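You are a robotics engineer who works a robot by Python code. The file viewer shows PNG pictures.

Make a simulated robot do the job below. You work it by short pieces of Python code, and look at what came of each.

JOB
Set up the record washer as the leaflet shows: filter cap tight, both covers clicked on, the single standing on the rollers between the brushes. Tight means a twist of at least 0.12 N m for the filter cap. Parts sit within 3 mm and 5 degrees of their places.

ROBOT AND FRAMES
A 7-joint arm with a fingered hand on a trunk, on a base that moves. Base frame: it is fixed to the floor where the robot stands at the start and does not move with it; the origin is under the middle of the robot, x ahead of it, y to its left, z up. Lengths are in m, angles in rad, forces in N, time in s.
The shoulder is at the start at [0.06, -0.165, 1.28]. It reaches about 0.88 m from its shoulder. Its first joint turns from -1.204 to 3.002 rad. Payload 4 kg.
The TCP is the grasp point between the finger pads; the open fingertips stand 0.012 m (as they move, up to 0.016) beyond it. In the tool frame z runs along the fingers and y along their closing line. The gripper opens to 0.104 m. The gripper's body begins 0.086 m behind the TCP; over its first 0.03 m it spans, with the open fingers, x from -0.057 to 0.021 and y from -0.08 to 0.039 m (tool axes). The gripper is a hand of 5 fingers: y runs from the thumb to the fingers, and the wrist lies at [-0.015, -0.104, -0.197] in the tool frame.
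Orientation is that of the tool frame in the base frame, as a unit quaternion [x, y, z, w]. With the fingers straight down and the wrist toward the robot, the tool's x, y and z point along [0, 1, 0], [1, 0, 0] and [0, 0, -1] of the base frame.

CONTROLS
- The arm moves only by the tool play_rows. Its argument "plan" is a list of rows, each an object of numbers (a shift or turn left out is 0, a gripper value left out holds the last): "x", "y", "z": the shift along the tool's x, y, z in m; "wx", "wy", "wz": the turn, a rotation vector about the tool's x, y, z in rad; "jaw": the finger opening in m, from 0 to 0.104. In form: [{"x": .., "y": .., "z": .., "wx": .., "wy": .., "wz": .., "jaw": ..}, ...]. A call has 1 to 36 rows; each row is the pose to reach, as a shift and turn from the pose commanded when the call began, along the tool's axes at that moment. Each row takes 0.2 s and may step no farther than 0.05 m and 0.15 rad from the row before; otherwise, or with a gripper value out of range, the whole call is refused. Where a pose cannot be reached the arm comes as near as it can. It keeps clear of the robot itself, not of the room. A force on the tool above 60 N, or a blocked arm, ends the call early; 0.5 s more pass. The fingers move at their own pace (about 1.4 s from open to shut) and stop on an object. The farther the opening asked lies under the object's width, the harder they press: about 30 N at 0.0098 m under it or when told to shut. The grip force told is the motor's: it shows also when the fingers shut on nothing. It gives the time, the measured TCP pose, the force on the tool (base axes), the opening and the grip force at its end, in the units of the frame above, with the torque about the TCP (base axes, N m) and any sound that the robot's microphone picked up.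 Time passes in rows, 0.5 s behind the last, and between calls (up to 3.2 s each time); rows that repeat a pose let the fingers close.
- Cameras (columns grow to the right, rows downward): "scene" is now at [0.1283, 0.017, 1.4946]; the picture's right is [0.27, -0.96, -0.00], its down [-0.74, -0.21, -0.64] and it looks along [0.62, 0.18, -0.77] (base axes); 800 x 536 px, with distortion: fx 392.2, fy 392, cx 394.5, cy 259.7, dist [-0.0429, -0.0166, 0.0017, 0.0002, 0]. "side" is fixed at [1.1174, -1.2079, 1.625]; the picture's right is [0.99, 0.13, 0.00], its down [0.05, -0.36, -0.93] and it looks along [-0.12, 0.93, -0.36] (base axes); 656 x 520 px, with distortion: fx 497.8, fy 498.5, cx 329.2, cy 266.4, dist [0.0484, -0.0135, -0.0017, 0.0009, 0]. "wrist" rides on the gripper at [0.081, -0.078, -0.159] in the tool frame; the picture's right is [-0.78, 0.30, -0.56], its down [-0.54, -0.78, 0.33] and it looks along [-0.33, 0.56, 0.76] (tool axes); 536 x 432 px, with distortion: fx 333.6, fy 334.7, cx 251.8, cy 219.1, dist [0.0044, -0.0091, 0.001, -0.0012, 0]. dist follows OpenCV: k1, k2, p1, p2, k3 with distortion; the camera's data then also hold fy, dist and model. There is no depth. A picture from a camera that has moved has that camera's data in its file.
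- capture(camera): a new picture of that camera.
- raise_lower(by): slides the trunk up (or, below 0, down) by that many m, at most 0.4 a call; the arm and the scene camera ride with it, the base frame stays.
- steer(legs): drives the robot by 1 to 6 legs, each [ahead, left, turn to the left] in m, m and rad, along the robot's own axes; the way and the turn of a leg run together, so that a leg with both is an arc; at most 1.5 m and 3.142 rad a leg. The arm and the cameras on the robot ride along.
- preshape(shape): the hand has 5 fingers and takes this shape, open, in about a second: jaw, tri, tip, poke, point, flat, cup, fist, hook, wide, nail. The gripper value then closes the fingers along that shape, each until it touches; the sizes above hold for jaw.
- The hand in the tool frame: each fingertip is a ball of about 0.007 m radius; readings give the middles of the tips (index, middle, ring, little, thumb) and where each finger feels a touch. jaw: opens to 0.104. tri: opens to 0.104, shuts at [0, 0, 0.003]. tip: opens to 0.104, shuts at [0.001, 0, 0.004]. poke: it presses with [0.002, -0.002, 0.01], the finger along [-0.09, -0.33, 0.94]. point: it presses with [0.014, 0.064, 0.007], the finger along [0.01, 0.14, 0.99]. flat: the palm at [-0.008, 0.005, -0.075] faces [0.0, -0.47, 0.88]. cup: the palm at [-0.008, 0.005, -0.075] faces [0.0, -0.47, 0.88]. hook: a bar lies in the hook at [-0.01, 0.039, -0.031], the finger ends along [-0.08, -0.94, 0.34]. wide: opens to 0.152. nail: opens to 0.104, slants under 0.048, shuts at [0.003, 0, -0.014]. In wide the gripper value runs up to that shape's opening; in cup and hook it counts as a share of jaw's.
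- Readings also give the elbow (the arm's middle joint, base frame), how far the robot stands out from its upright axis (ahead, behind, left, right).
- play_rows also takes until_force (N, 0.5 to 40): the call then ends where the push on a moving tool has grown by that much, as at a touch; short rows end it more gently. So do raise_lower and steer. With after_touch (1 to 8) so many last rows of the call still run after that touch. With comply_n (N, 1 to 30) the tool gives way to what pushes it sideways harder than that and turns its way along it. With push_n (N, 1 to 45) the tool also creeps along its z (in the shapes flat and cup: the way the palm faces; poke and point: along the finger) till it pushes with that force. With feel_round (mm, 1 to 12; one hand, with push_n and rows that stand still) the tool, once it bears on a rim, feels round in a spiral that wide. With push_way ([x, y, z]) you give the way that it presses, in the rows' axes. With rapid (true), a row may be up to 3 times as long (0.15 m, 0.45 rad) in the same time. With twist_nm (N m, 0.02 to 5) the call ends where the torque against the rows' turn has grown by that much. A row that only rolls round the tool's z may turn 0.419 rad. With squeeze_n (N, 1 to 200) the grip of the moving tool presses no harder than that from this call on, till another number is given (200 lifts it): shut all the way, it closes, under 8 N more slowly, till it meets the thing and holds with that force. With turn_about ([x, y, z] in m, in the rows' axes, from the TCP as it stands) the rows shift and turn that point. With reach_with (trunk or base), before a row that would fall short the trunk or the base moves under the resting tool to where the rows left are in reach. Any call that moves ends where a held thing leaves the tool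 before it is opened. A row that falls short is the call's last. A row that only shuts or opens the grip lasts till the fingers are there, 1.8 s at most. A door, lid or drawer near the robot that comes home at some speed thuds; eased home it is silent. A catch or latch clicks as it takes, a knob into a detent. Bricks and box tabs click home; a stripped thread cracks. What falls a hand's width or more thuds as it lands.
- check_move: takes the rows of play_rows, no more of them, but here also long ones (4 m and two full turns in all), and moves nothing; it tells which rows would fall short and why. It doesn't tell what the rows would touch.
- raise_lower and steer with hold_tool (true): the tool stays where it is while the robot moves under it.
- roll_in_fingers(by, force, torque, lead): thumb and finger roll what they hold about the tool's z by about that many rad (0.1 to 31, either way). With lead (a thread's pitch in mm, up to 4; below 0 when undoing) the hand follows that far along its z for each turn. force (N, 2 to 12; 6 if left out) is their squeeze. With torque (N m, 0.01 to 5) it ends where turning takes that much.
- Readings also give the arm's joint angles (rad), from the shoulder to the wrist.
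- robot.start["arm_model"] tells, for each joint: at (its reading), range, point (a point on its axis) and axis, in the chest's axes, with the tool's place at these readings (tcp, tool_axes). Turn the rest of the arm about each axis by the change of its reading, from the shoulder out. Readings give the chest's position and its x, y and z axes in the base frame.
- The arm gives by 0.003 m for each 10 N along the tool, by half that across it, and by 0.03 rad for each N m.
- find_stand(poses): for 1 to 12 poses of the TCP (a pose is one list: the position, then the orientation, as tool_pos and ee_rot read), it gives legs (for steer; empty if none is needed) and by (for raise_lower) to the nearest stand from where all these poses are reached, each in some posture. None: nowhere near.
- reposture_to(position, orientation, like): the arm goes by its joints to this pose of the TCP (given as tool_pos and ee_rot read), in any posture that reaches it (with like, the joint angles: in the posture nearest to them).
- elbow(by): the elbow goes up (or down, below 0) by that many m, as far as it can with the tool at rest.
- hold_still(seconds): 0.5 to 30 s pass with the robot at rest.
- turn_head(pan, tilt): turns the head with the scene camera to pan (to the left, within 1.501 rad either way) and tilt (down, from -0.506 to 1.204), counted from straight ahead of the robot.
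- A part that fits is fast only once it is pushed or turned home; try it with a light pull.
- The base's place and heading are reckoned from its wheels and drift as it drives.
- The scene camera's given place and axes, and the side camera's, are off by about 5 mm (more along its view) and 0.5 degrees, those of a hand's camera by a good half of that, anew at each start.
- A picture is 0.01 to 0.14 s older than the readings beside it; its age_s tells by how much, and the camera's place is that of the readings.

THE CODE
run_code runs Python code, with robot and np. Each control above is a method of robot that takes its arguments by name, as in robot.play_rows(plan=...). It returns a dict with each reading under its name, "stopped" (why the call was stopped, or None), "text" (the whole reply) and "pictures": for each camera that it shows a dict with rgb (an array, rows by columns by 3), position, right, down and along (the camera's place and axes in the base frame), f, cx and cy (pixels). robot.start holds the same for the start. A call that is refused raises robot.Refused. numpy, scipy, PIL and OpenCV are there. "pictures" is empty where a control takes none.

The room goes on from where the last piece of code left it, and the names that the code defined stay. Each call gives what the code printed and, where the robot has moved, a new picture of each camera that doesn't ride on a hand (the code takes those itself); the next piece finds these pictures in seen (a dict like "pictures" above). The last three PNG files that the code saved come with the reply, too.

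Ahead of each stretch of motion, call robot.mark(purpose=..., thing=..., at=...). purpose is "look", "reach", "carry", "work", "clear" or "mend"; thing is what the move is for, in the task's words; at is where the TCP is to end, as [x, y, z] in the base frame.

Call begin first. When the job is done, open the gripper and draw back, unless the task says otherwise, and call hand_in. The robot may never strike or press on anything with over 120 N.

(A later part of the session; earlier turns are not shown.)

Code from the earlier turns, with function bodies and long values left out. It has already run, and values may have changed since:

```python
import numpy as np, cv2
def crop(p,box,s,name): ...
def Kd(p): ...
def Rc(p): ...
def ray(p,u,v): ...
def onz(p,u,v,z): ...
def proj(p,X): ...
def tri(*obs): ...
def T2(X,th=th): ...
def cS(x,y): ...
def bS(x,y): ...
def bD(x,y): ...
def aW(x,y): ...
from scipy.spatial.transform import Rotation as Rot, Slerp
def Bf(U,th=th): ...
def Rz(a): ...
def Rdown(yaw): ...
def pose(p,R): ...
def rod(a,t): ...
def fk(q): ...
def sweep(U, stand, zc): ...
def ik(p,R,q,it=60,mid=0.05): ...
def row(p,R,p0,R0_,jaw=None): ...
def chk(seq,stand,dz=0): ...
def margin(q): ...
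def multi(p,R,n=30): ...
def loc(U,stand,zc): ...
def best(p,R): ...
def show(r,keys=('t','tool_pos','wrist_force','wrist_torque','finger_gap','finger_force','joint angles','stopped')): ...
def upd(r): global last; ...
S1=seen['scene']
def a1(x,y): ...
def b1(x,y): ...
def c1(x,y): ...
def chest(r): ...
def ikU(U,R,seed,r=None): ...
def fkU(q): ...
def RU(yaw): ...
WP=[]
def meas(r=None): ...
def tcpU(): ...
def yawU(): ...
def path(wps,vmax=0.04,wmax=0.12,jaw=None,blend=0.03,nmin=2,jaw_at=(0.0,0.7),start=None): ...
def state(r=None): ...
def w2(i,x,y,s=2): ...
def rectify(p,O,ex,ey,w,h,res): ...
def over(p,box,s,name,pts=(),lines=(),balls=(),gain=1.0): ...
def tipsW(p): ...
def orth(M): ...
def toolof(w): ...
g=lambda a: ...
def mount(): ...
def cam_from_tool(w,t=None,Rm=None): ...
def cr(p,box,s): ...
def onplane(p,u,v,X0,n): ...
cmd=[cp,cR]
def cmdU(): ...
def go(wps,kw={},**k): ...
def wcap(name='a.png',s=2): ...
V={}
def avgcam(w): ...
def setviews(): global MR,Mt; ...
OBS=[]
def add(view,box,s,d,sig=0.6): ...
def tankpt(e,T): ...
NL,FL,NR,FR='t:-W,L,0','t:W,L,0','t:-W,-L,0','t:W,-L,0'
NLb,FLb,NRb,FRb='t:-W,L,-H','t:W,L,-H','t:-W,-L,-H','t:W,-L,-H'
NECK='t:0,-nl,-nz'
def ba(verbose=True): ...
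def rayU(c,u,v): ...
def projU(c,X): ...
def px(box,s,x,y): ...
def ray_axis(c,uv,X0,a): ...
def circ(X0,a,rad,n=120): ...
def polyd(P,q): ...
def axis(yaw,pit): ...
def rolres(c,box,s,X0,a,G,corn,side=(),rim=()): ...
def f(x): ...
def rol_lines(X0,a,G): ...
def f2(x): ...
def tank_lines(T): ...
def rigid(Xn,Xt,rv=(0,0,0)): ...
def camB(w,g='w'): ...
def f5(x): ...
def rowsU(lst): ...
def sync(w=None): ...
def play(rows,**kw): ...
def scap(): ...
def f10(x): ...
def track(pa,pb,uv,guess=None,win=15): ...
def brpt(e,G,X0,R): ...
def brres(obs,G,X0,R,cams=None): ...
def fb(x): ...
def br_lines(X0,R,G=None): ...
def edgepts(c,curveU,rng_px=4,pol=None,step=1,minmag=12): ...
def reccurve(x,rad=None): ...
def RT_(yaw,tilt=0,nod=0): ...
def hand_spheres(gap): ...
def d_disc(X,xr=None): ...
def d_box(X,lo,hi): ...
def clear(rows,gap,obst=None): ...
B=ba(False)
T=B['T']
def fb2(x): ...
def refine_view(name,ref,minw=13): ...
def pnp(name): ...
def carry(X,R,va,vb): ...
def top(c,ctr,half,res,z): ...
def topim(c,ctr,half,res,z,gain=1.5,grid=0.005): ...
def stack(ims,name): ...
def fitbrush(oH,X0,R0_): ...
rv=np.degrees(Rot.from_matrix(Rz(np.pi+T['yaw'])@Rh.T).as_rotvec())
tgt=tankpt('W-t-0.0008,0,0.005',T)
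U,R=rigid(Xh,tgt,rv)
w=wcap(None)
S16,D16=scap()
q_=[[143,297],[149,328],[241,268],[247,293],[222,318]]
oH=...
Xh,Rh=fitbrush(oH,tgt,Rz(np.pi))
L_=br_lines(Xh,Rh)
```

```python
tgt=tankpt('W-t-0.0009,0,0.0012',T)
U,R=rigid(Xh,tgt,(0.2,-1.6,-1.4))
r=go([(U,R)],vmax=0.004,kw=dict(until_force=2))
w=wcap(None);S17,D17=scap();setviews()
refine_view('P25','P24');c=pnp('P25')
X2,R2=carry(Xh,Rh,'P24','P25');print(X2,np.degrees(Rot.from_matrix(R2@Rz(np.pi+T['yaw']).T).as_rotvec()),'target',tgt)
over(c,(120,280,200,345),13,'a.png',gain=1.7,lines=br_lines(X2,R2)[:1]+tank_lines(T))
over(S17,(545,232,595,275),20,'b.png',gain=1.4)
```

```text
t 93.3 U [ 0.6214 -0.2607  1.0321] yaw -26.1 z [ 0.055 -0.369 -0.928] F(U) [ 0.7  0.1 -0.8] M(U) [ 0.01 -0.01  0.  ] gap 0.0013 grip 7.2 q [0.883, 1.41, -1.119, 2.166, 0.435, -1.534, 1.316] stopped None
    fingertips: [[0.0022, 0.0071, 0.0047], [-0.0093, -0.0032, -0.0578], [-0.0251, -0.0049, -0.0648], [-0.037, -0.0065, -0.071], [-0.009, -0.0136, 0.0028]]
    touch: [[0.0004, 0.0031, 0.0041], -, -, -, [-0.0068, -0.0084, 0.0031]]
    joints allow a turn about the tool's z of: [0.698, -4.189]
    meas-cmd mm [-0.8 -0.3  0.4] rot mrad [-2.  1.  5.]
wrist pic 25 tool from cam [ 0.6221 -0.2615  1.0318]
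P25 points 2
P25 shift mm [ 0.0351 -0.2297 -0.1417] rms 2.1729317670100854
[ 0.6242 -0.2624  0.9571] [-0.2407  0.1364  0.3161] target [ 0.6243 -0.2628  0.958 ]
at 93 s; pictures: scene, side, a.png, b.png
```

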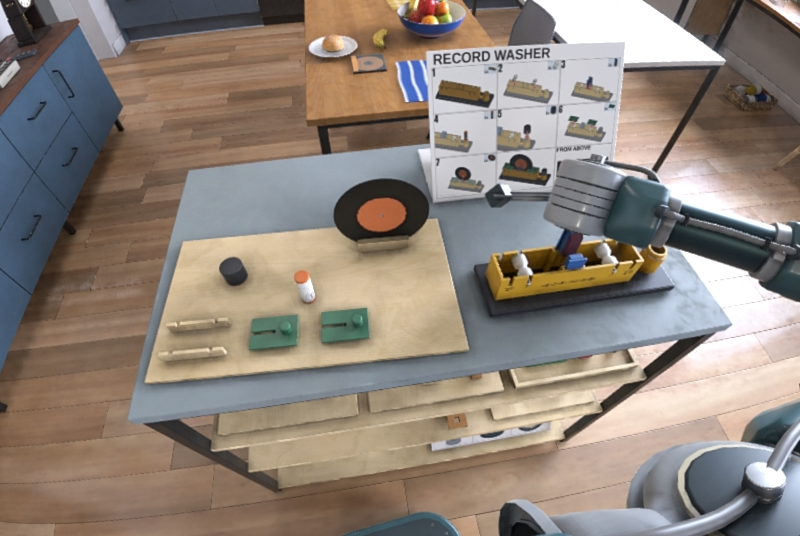

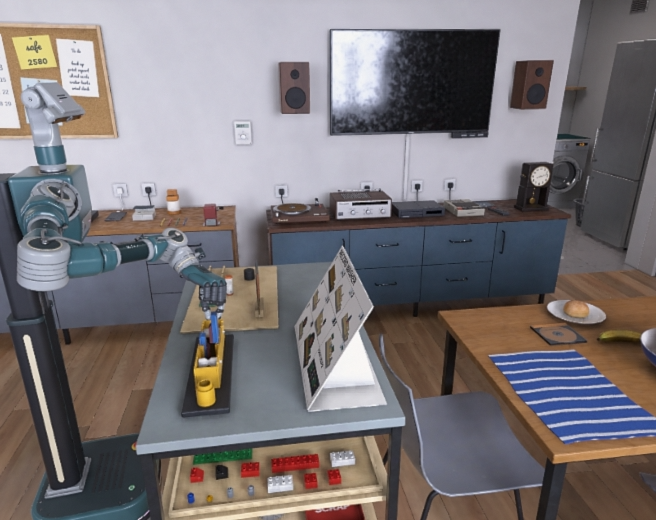

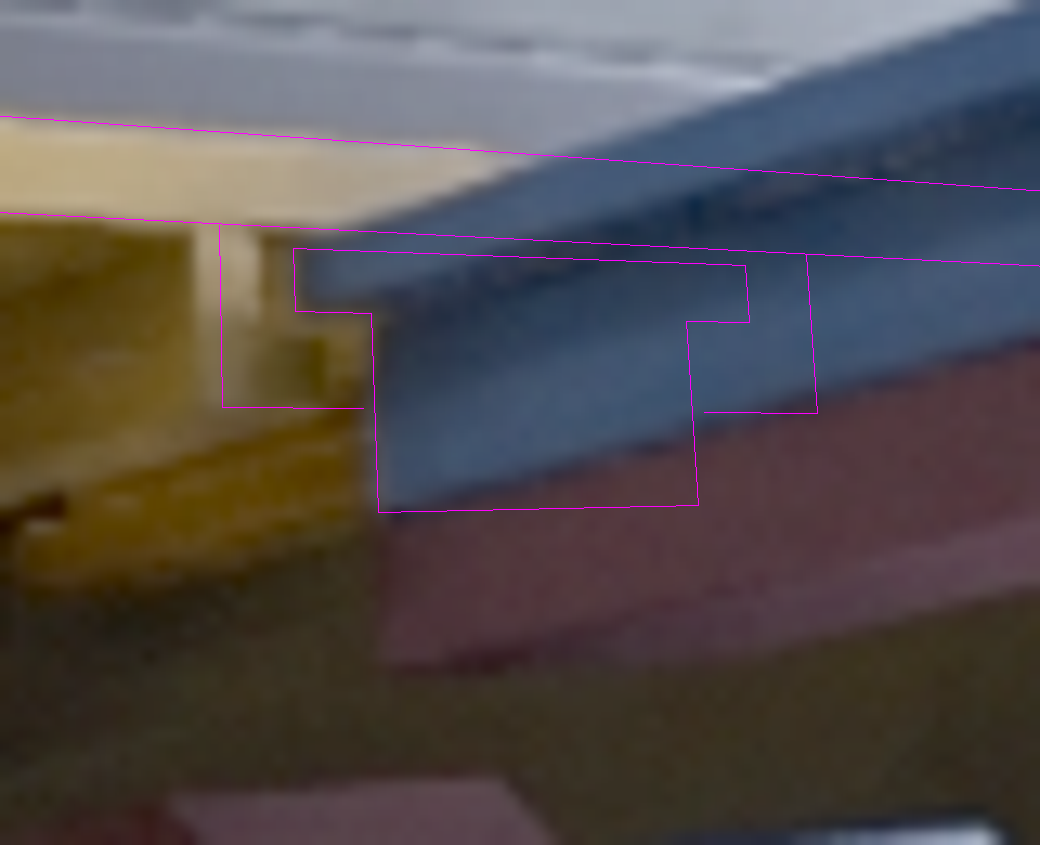

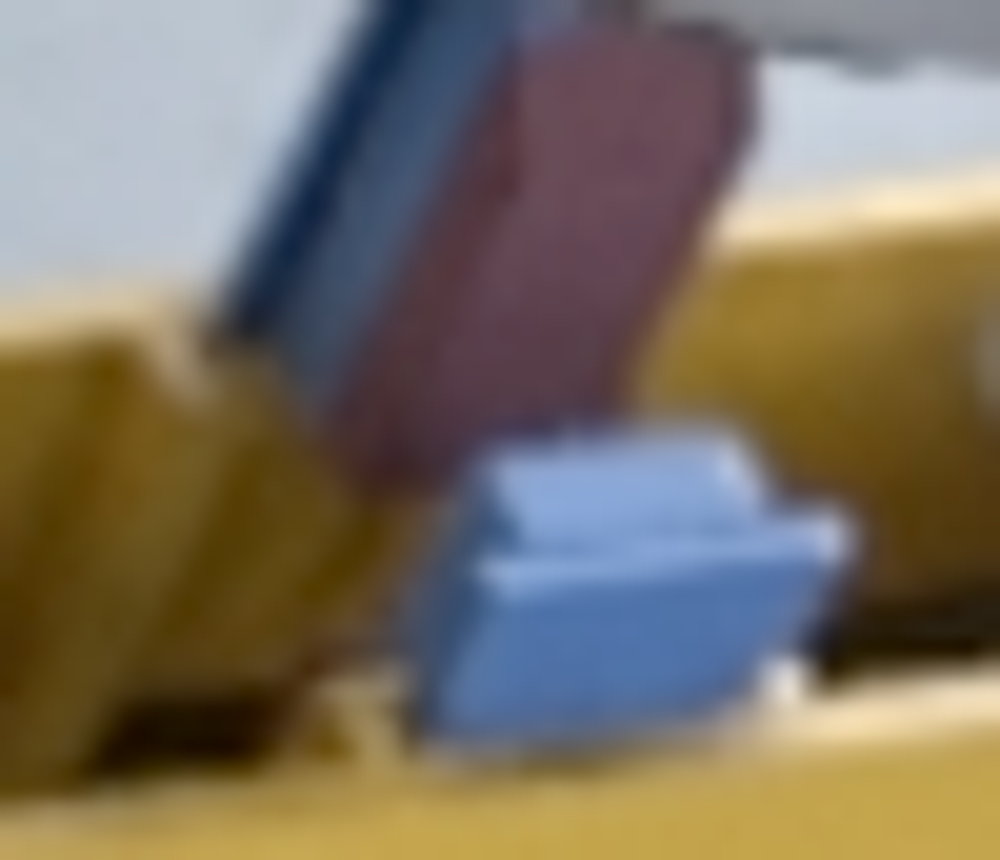

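```python
c0=cmdU()
lst=[(c0+[0,0,-z],None,None) for z in [0.001,0.003,0.005,0.008]+list(np.arange(0.012,0.066,0.0045))]
r=play(rowsU(lst),until_force=2.5)
w=wcap(None);S17,D17=scap();setviews()
print('travel',c0-cmdU())
over(w,(100,220,310,390),5.5,'a.png',gain=1.7)
over(S17,(530,215,610,295),12,'b.png',gain=1.3)
over(D17,(185,300,245,385),12,'c.png')
```

```text
t 94.5 U [ 0.6227 -0.2614  1.0306] yaw -26.1 z [ 0.055 -0.369 -0.928] F(U) [0.4 0.4 0.5] M(U) [-0.04 -0.02 -0.02] gap 0.0012 grip 6.9 q [0.881, 1.41, -1.117, 2.162, 0.435, -1.531, 1.316] stopped stopped in row 3: the force on the tool changed by as much as was asked; the commanded pose now lies on the row's line, as far along as the tool got
    fingertips: [[0.0022, 0.0071, 0.0047], [-0.0093, -0.0032, -0.0578], [-0.0251, -0.0049, -0.0648], [-0.037, -0.0065, -0.071], [-0.0099, -0.0132, 0.0023]]
    touch: [[0.0001, 0.0027, 0.0038], -, -, -, [-0.0073, -0.0094, 0.003]]
    joints allow a turn about the tool's z of: [0.698, -4.189]
    stopped in row 3: the force on the tool changed by as much as was asked; the commanded pose now lies on the row's line, as far along as the tool got
    meas-cmd mm [ 0.5 -1.  -0. ] rot mrad [-2.  1.  5.]
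wrist pic 26 tool from cam [ 0.6219 -0.2616  1.0312]
travel [0.    0.    0.001]
at 95 s; pictures: scene, side, a.png, b.png, c.png
```

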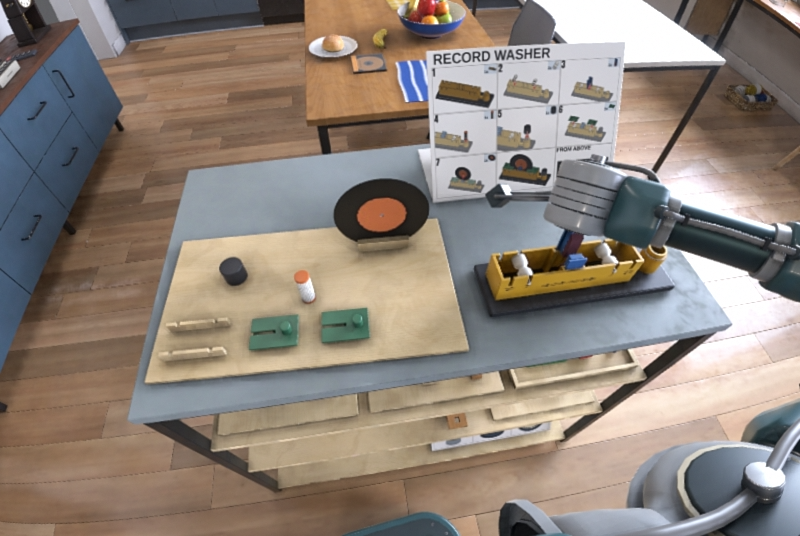

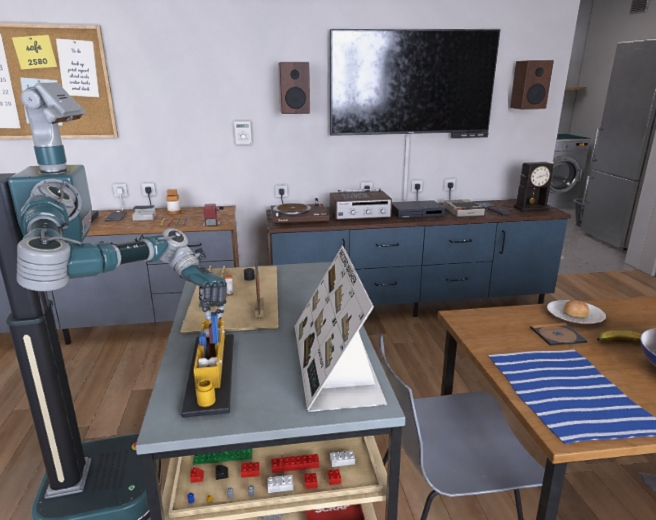

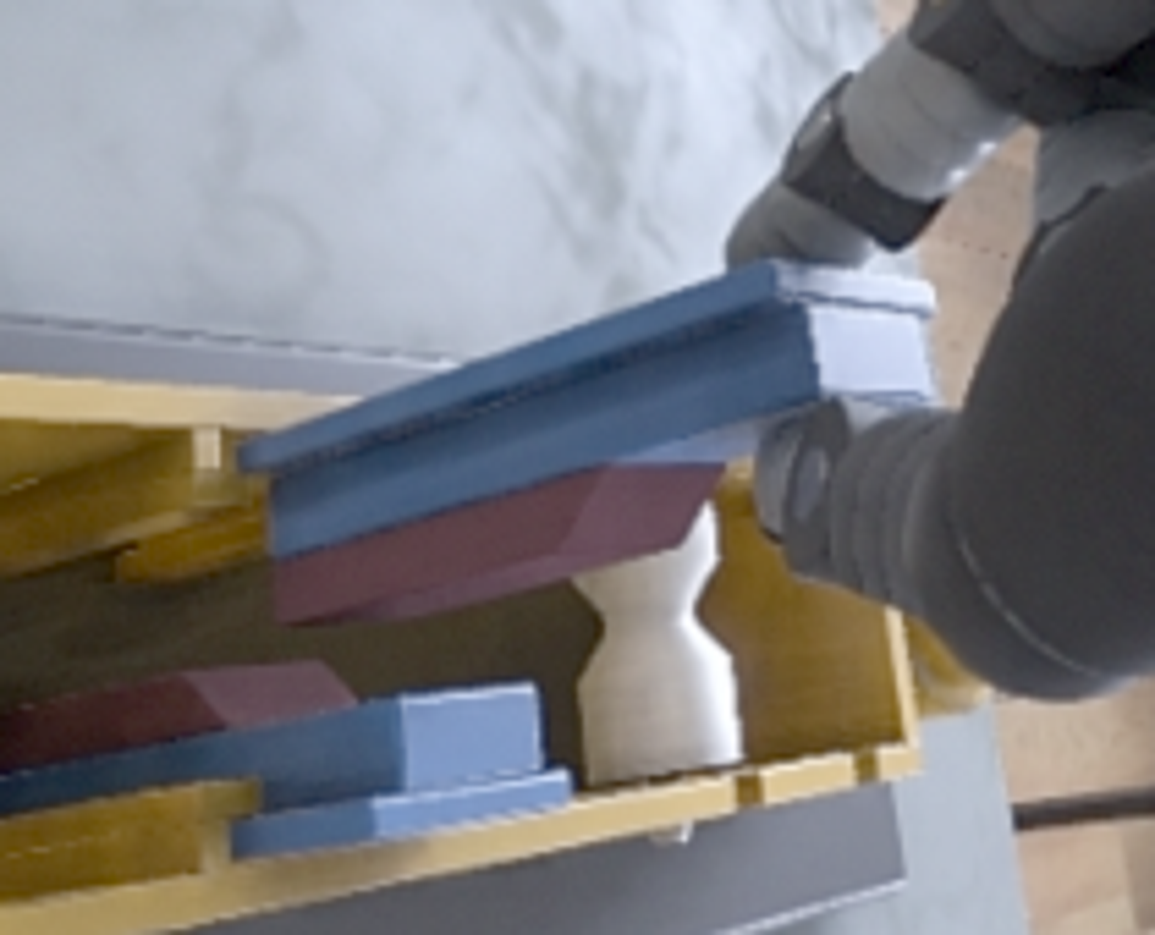

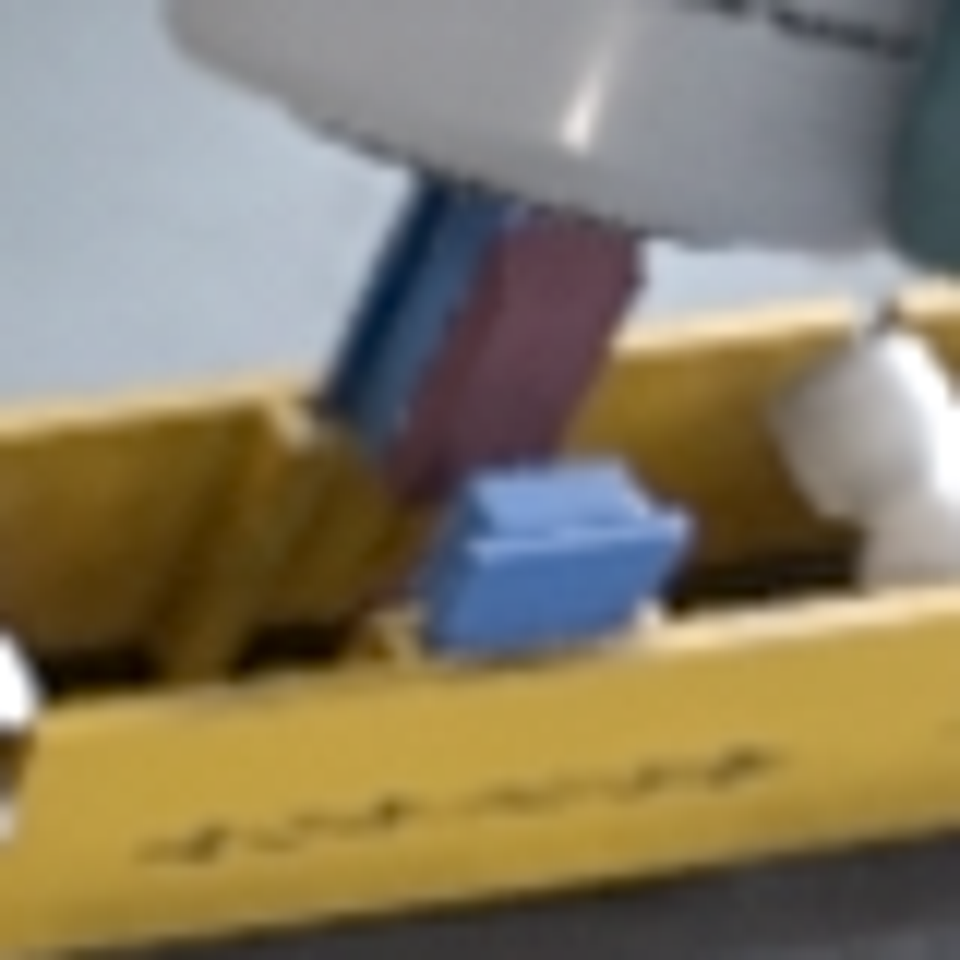

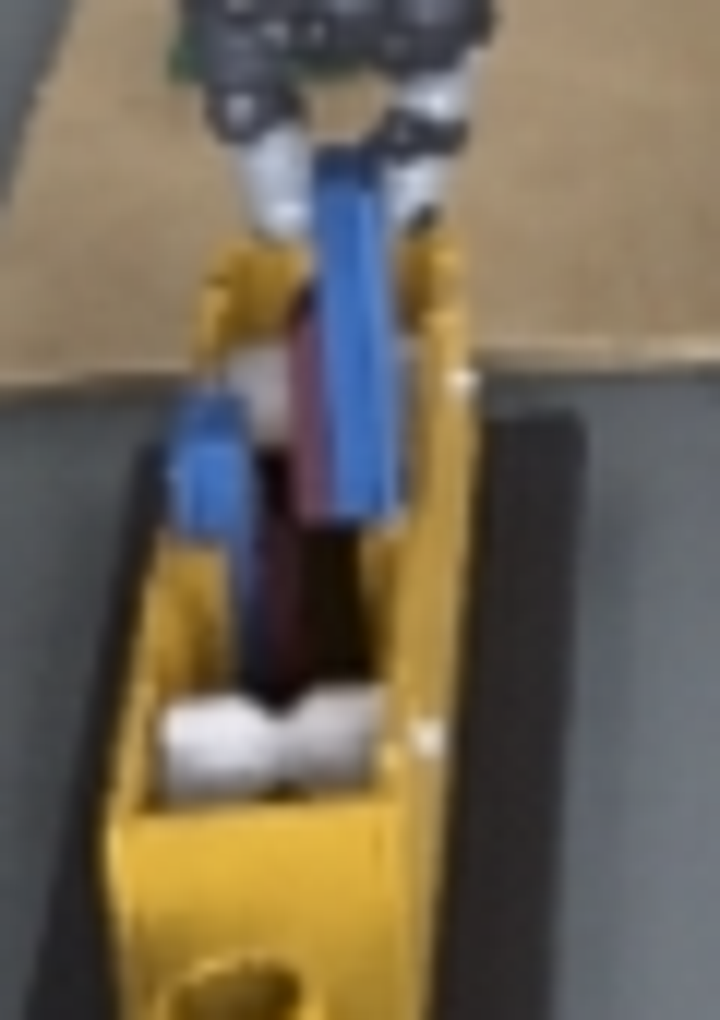

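```python
ctr=tankpt('W-t,0.008,0',T)
stack([topim(camB(WP[k]),ctr-[0.003,0,0],(0.011,0.02),0.00004,T['zt'],gain=2.0) for k in(26,24)],'a.png')
```

```text
at 95 s; pictures: a.png
```

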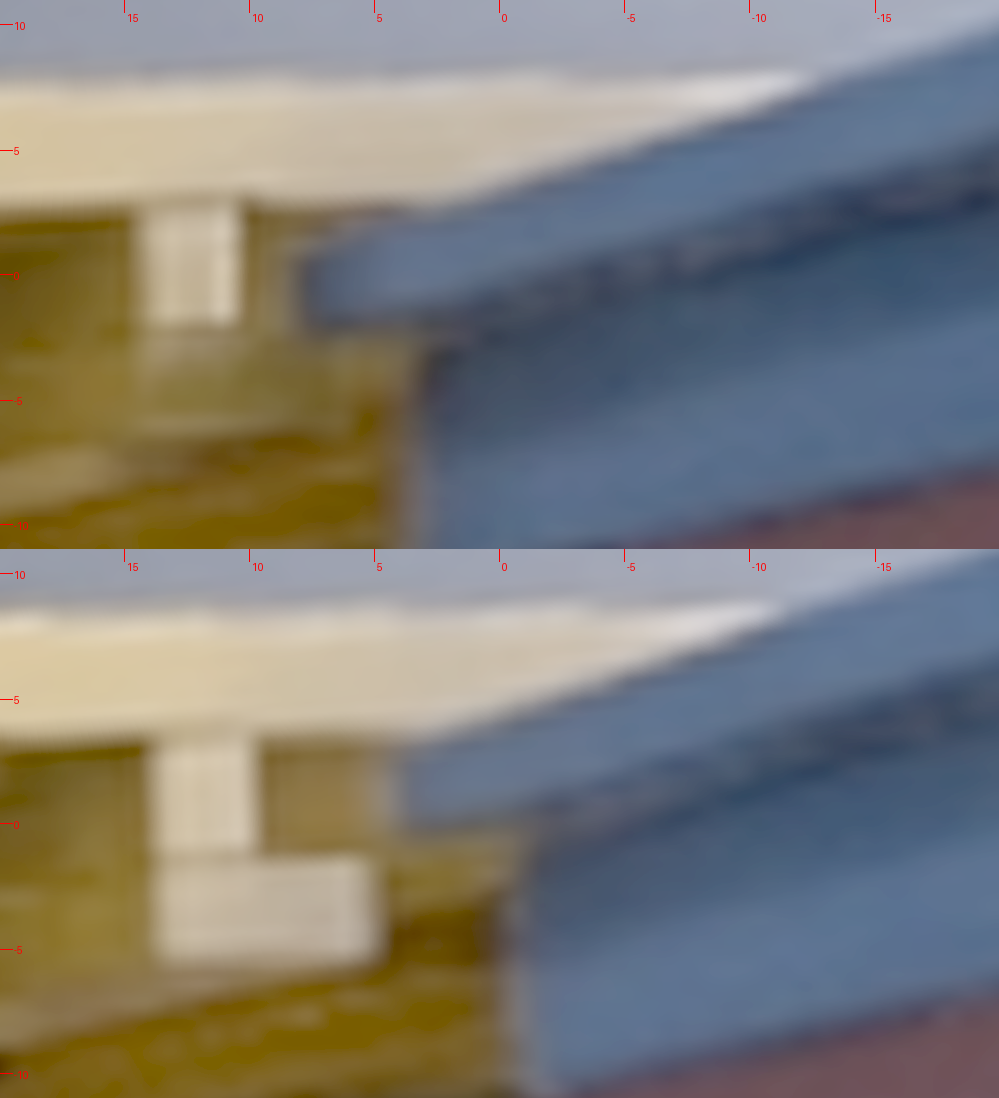

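```python
c0=cmdU()+[0.0008,0.0014,0]
lst=[(c0+[0,0,-z],None,None) for z in [-0.001,0.0,0.0015,0.004,0.008]+list(np.arange(0.012,0.066,0.0045))]
r=play(rowsU(lst),until_force=2.5)
w=wcap(None);S17,D17=scap();setviews()
print('travel',c0-cmdU())
over(w,(100,220,310,390),5.5,'a.png',gain=1.7)
over(D17,(185,300,245,385),12,'c.png')
ctr=tankpt('W-t,0.008,0',T)
topim(camB(w),ctr-[0.003,0,0],(0.011,0.02),0.00004,T['zt'],gain=2.0).save('b.png')
```

```text
t 95.9 U [ 0.6237 -0.2611  1.0298] yaw -26.1 z [ 0.055 -0.369 -0.928] F(U) [-0.7  0.4 -0.4] M(U) [0.   0.01 0.02] gap 0.0013 grip 7.2 q [0.88, 1.403, -1.115, 2.161, 0.431, -1.536, 1.316] stopped stopped in row 5: the force on the tool changed by as much as was asked; the commanded pose now lies on the row's line, as far along as the tool got
    fingertips: [[0.0022, 0.0071, 0.0047], [-0.0093, -0.0032, -0.0578], [-0.0251, -0.0049, -0.0648], [-0.037, -0.0065, -0.071], [-0.0099, -0.0132, 0.0023]]
    touch: [[-0.0003, 0.002, 0.004], -, -, -, [-0.0072, -0.009, 0.0027]]
    joints allow a turn about the tool's z of: [0.698, -4.189]
    stopped in row 5: the force on the tool changed by as much as was asked; the commanded pose now lies on the row's line, as far along as the tool got
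    meas-cmd mm [ 1.5 -0.6 -0.8] rot mrad [-2.  1.  5.]
wrist pic 27 tool from cam [ 0.6234 -0.2609  1.0297]
travel [0.0008 0.0014 0.    ]
at 96 s; pictures: scene, side, a.png, c.png, b.png
```

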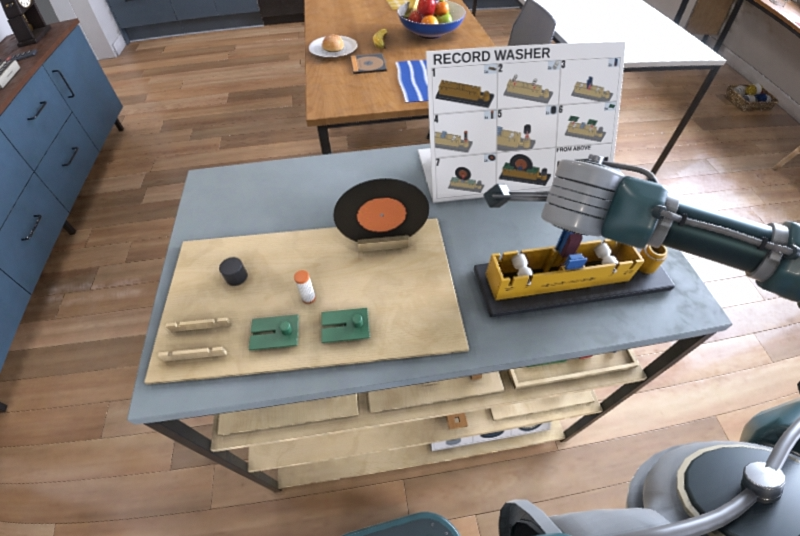

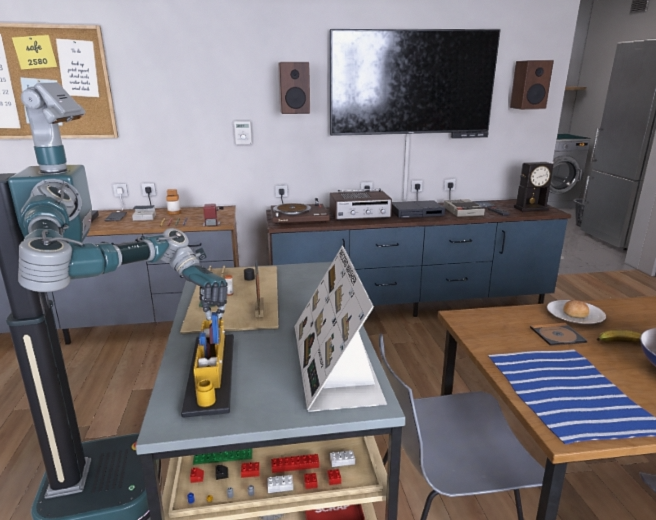

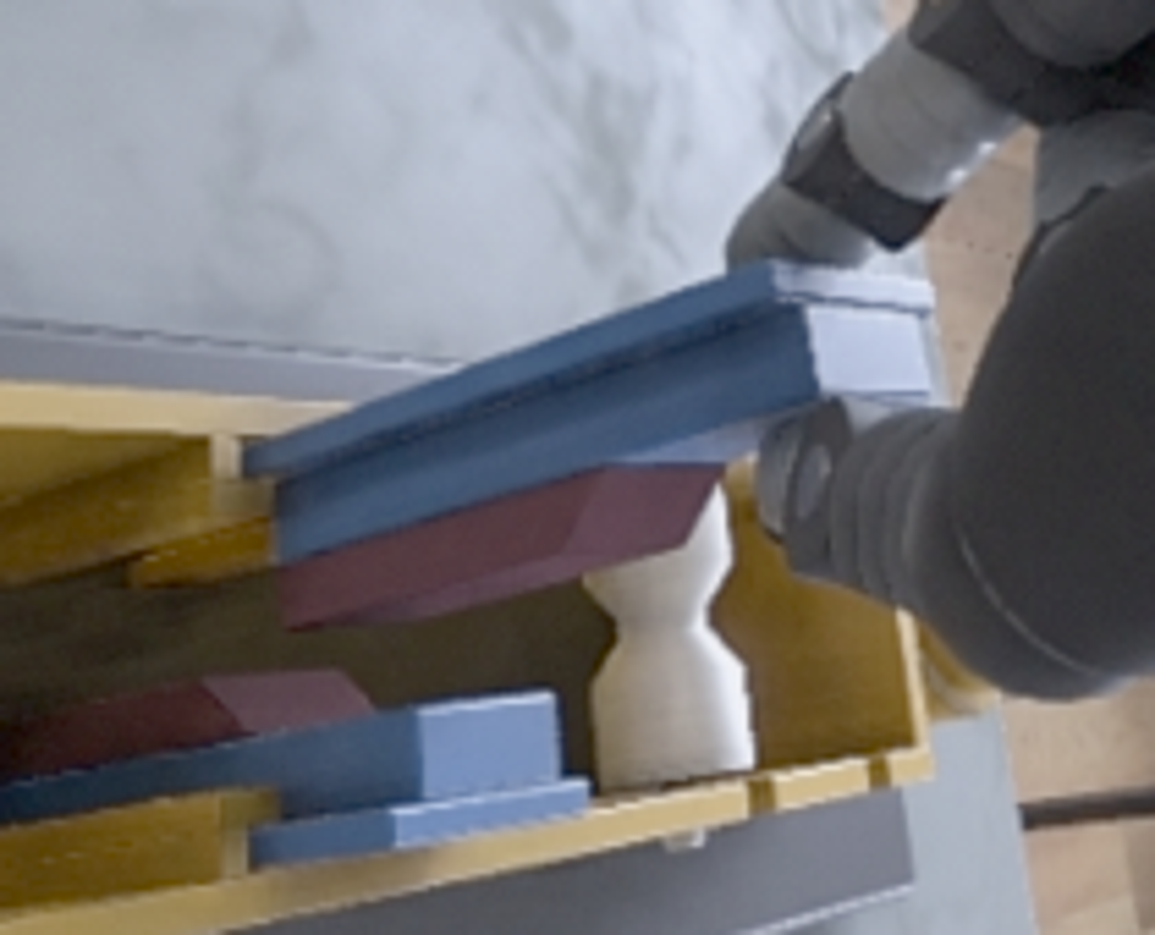

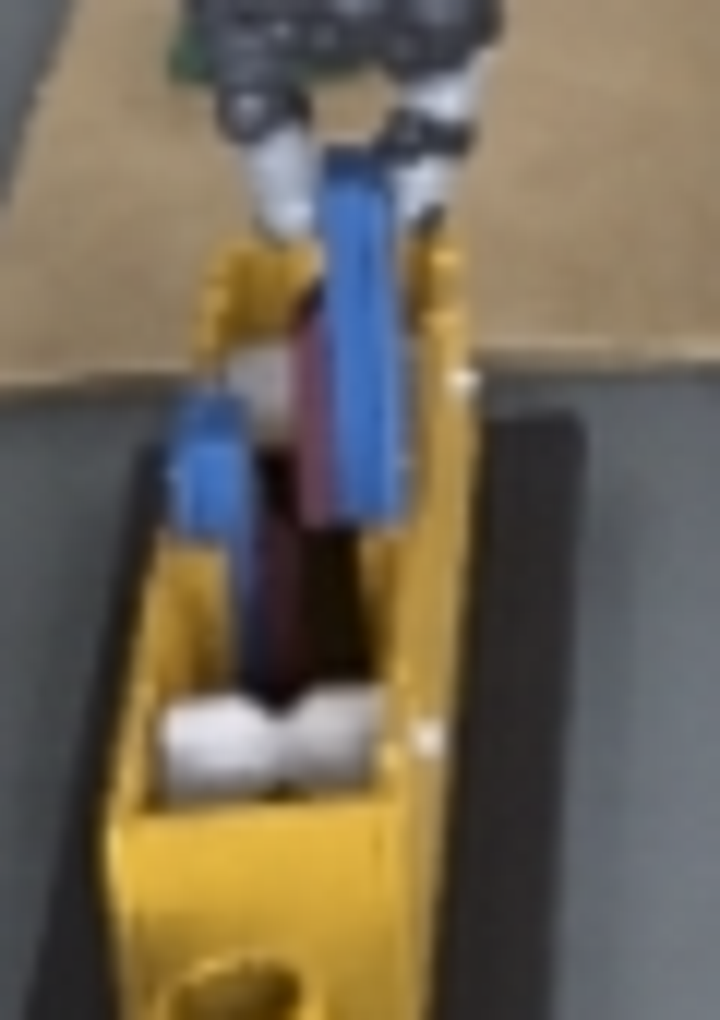

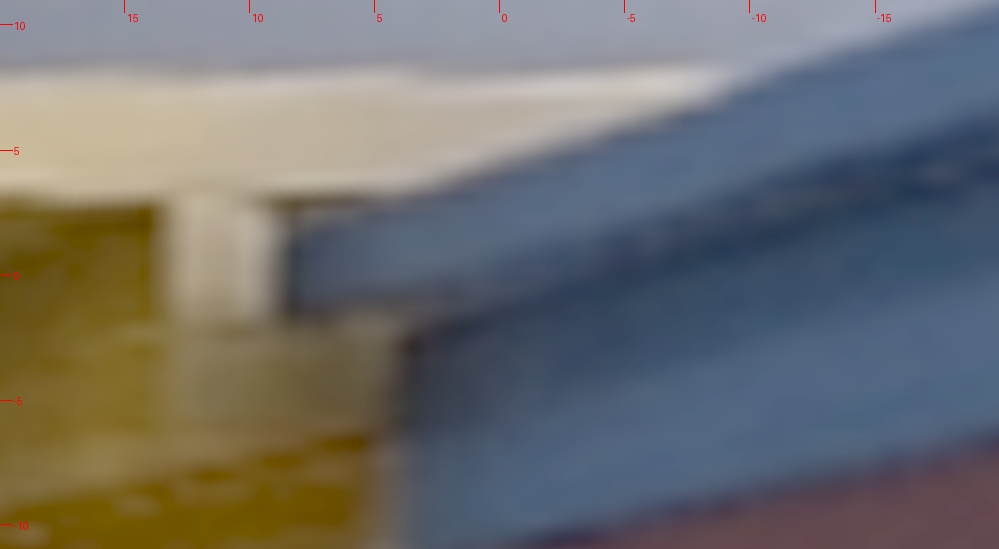

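```python
add('P27',(100,220),5.5,{'t:W-t,c1,0':(211,435),'t:-W+t,c1,0':(222,878),'t:-W+t+cd,c1,0':(219,792),'t:-W+t+cd,c2,0':(277,789),NR:(934,775),'t:-W,-s1+sw,0':(753,815),'t:-W,-s1-sw,0':(778,810),'t:-W,-s2+sw,0':(873,790),'t:-W,-s2-sw,0':(892,786)},0.5)
c=pnp('P27')
oH=[('P27',(100,220),5.5,{'0,-fw,H':(772,260),'ft,-fw,H':(775,300),'ft,-bw,H':(806,306),'bt,-bw,H':(820,397),'0,fw,H':(933,280),'ft,fw,H':(935,313),'bt,bw,H':(932,395),'0,-fw,0':(243,445),'ft,-fw,0':(245,477),'bt,-bw,0':(280,567),'pt,-bw,0':(284,630),'pt,-bw,ph':(560,552),'pt,bw,ph':(682,548),'pt,bw,0':(412,620)}),
('D',(185,300),12,{'pt,bw,0':(303,530),'0,fw,0':(410,527),'0,fw,H':(392,180)})]
Xh,Rh=fitbrush(oH,tankpt('W-t-0.0008,0,0',T),Rz(np.pi));print('target',tankpt('W-t-0.0008,0,0',T))
over(c,(100,220,310,390),5.5,'a.png',gain=1.7,lines=br_lines(Xh,Rh)+tank_lines(T))
```

```text
P27 shift mm [-0.1021 -0.4992  0.2346] rms 0.42176524197103116
foot [ 0.624  -0.263   0.9556] rot from target [-0.6451  1.5904  1.7436] rms 0.7472180166063698 sd [ 0.2805  0.685   0.6778  7.2434  4.5098 11.6187]
target [ 0.6244 -0.2628  0.9568]
at 96 s; pictures: a.png
```

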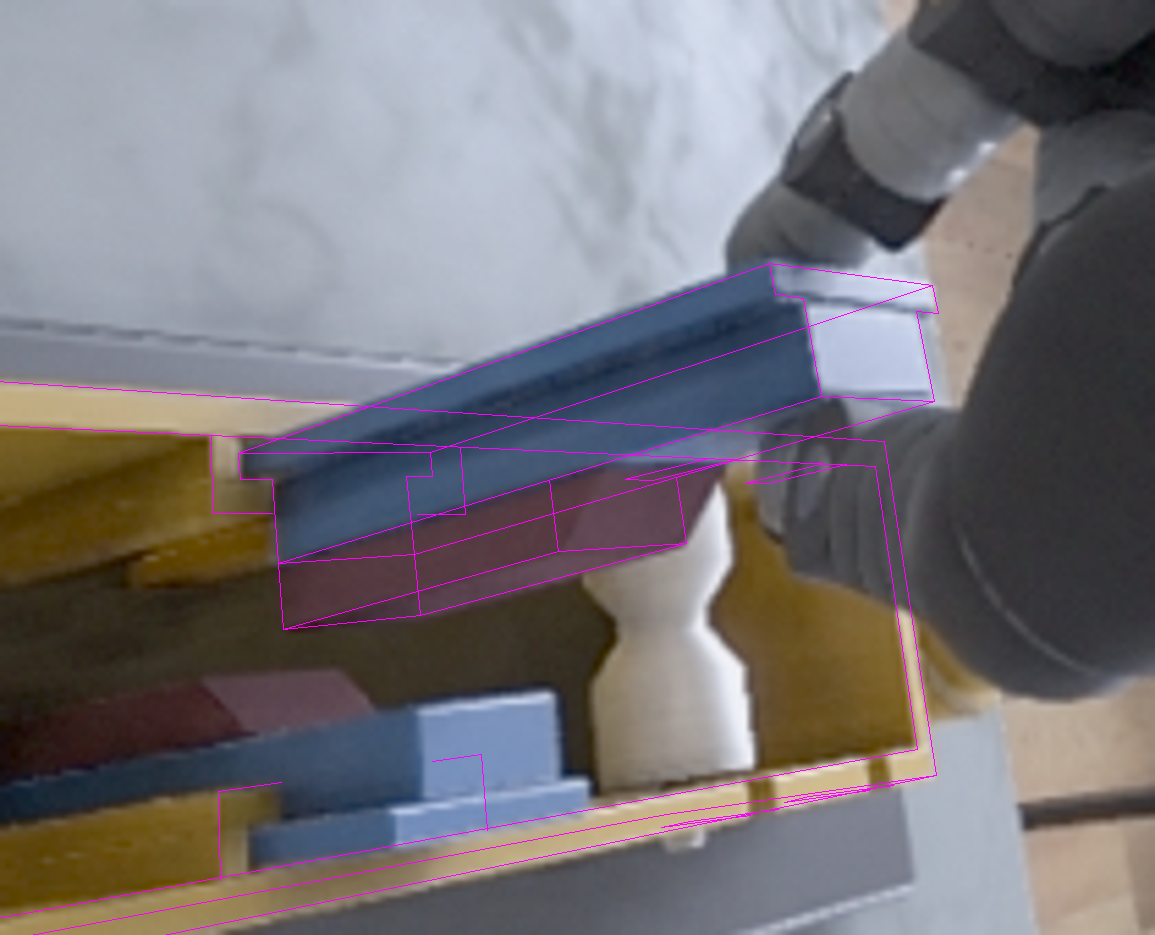

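```python
cmd[0]=Bf(cmdU()+[0.0008,0.0014,-0.0005])
Xf=cmdU()+(Xh-tcpU())
U,R=rigid(Xf,Xf+[0.0005,-0.0001,0],(0.5,-1.4,-1.7))
lst=[(U+[0,0,-z],R,None) for z in [-0.0012,-0.0008,0.001,0.0035,0.008]+list(np.arange(0.012,0.066,0.0045))]
r=play(rowsU(lst),until_force=2.5)
w=wcap(None);S17,D17=scap();setviews()
print('travel',U-cmdU())
over(w,(100,220,310,390),5.5,'a.png',gain=1.7)
over(D17,(185,300,245,385),12,'c.png')
```

```text
t 100.2 U [ 0.6223 -0.2618  0.9732] yaw -28.5 z [ 0.069 -0.362 -0.93 ] F(U) [-0.6 -0.9  1.3] M(U) [ 0.01 -0.01  0.01] gap 0.0012 grip 6.7 q [0.766, 1.351, -1.171, 2.096, 0.288, -1.478, 1.463] stopped stopped in row 18: the force on the tool changed by as much as was asked; the commanded pose now lies on the row's line, as far along as the tool got
    fingertips: [[0.0022, 0.0071, 0.0047], [-0.0093, -0.0032, -0.0578], [-0.0251, -0.0049, -0.0648], [-0.037, -0.0065, -0.071], [-0.0099, -0.0132, 0.0023]]
    touch: [[-0.0002, 0.0029, 0.004], -, -, -, [-0.0075, -0.009, 0.0033]]
    joints allow a turn about the tool's z of: [0.698, -4.363]
    stopped in row 18: the force on the tool changed by as much as was asked; the commanded pose now lies on the row's line, as far along as the tool got
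    meas-cmd mm [ 0.5 -2.1  0. ] rot mrad [-0. -4. -2.]
wrist pic 28 tool from cam [ 0.6232 -0.2619  0.9712]
travel [-0.      0.      0.0569]
at 100 s; pictures: scene, side, a.png, c.png
```

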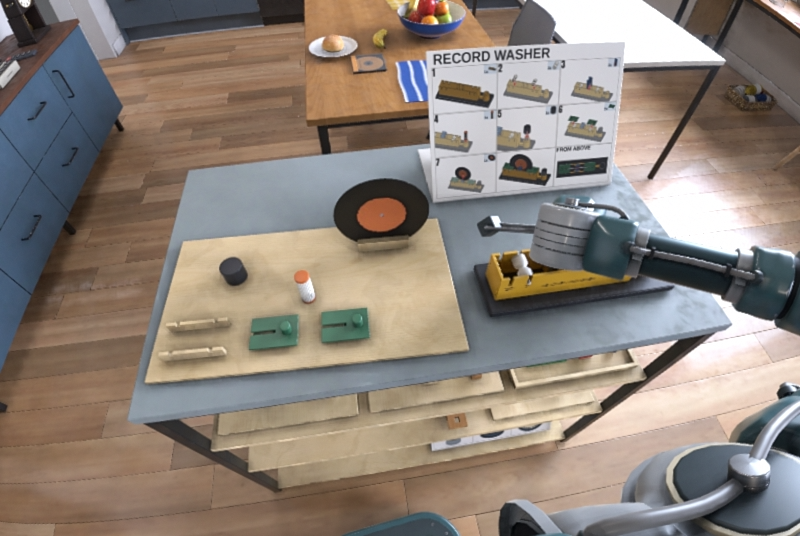

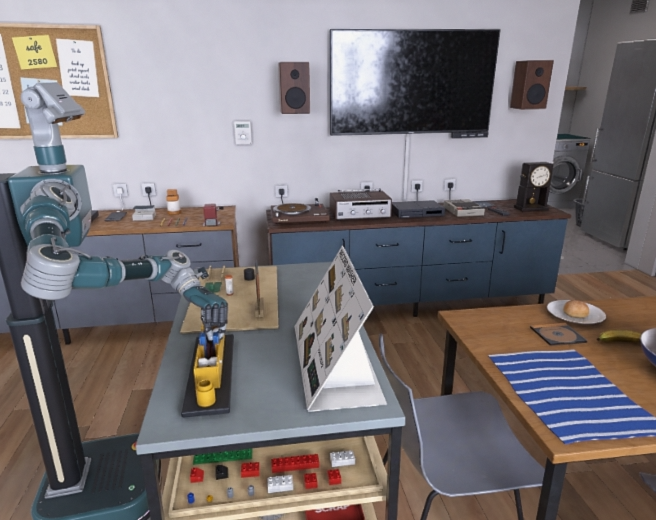

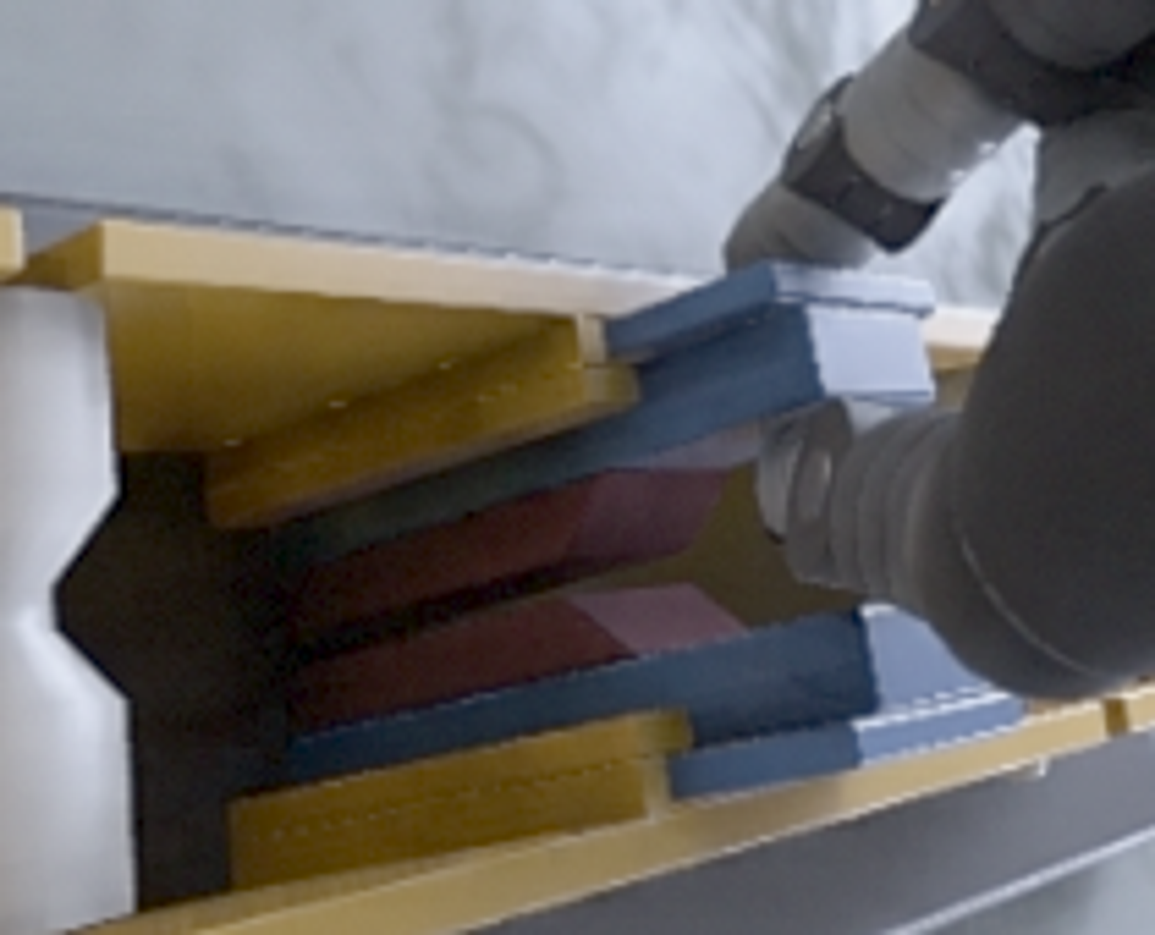

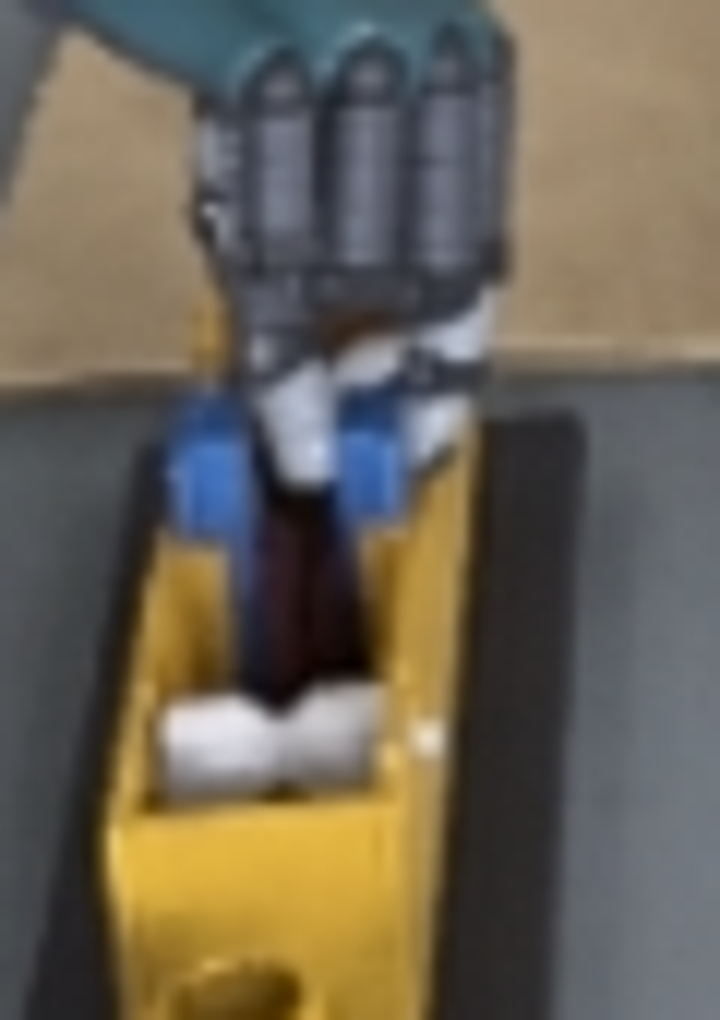

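```python
c0=cmdU()
robot.mark(purpose='clear',thing='second brush',at=list(Bf(c0+[0,0.03,0.08])))
r=play(rowsU([(c0,None,0.017),(c0+[0,0,0.001],None,0.017),(c0+[0,0,0.004],None,0.018),(c0+[0,0,0.009],None,0.02),(c0+[0,0,0.018],None,0.024),(c0+[0,0.003,0.035],None,0.04),(c0+[0,0.012,0.06],None,0.07),(c0+[0,0.03,0.08],None,0.1)]))
w=wcap(s=2);S18,D18=scap();setviews()
over(WP[20],(185,5,305,85),10,'b.png',gain=1.2)
over(D18,(185,300,245,385),12,'c.png')
```

```text
t 103.2 U [ 0.6216 -0.234   1.0527] yaw -28.6 z [ 0.071 -0.363 -0.929] F(U) [ 0.6 -0.3 -0.7] M(U) [-0.01  0.03 -0.05] gap 0.0881 grip 0.0 q [0.888, 1.339, -1.054, 2.215, 0.435, -1.676, 1.337] stopped None
    fingertips: [[0.0003, 0.052, 0.0041], [-0.0097, -0.0041, -0.0466], [-0.0255, -0.0079, -0.0564], [-0.0373, -0.0085, -0.0619], [0.0003, -0.0518, 0.0029]]
    joints allow a turn about the tool's z of: [0.524, -4.363]
    meas-cmd mm [-0.1 -4.2 -0.5] rot mrad [-1. -7. -2.]
wrist pic 29 tool from cam [ 0.6212 -0.2338  1.0512]
at 104 s; pictures: scene, side, a.png, b.png, c.png
```

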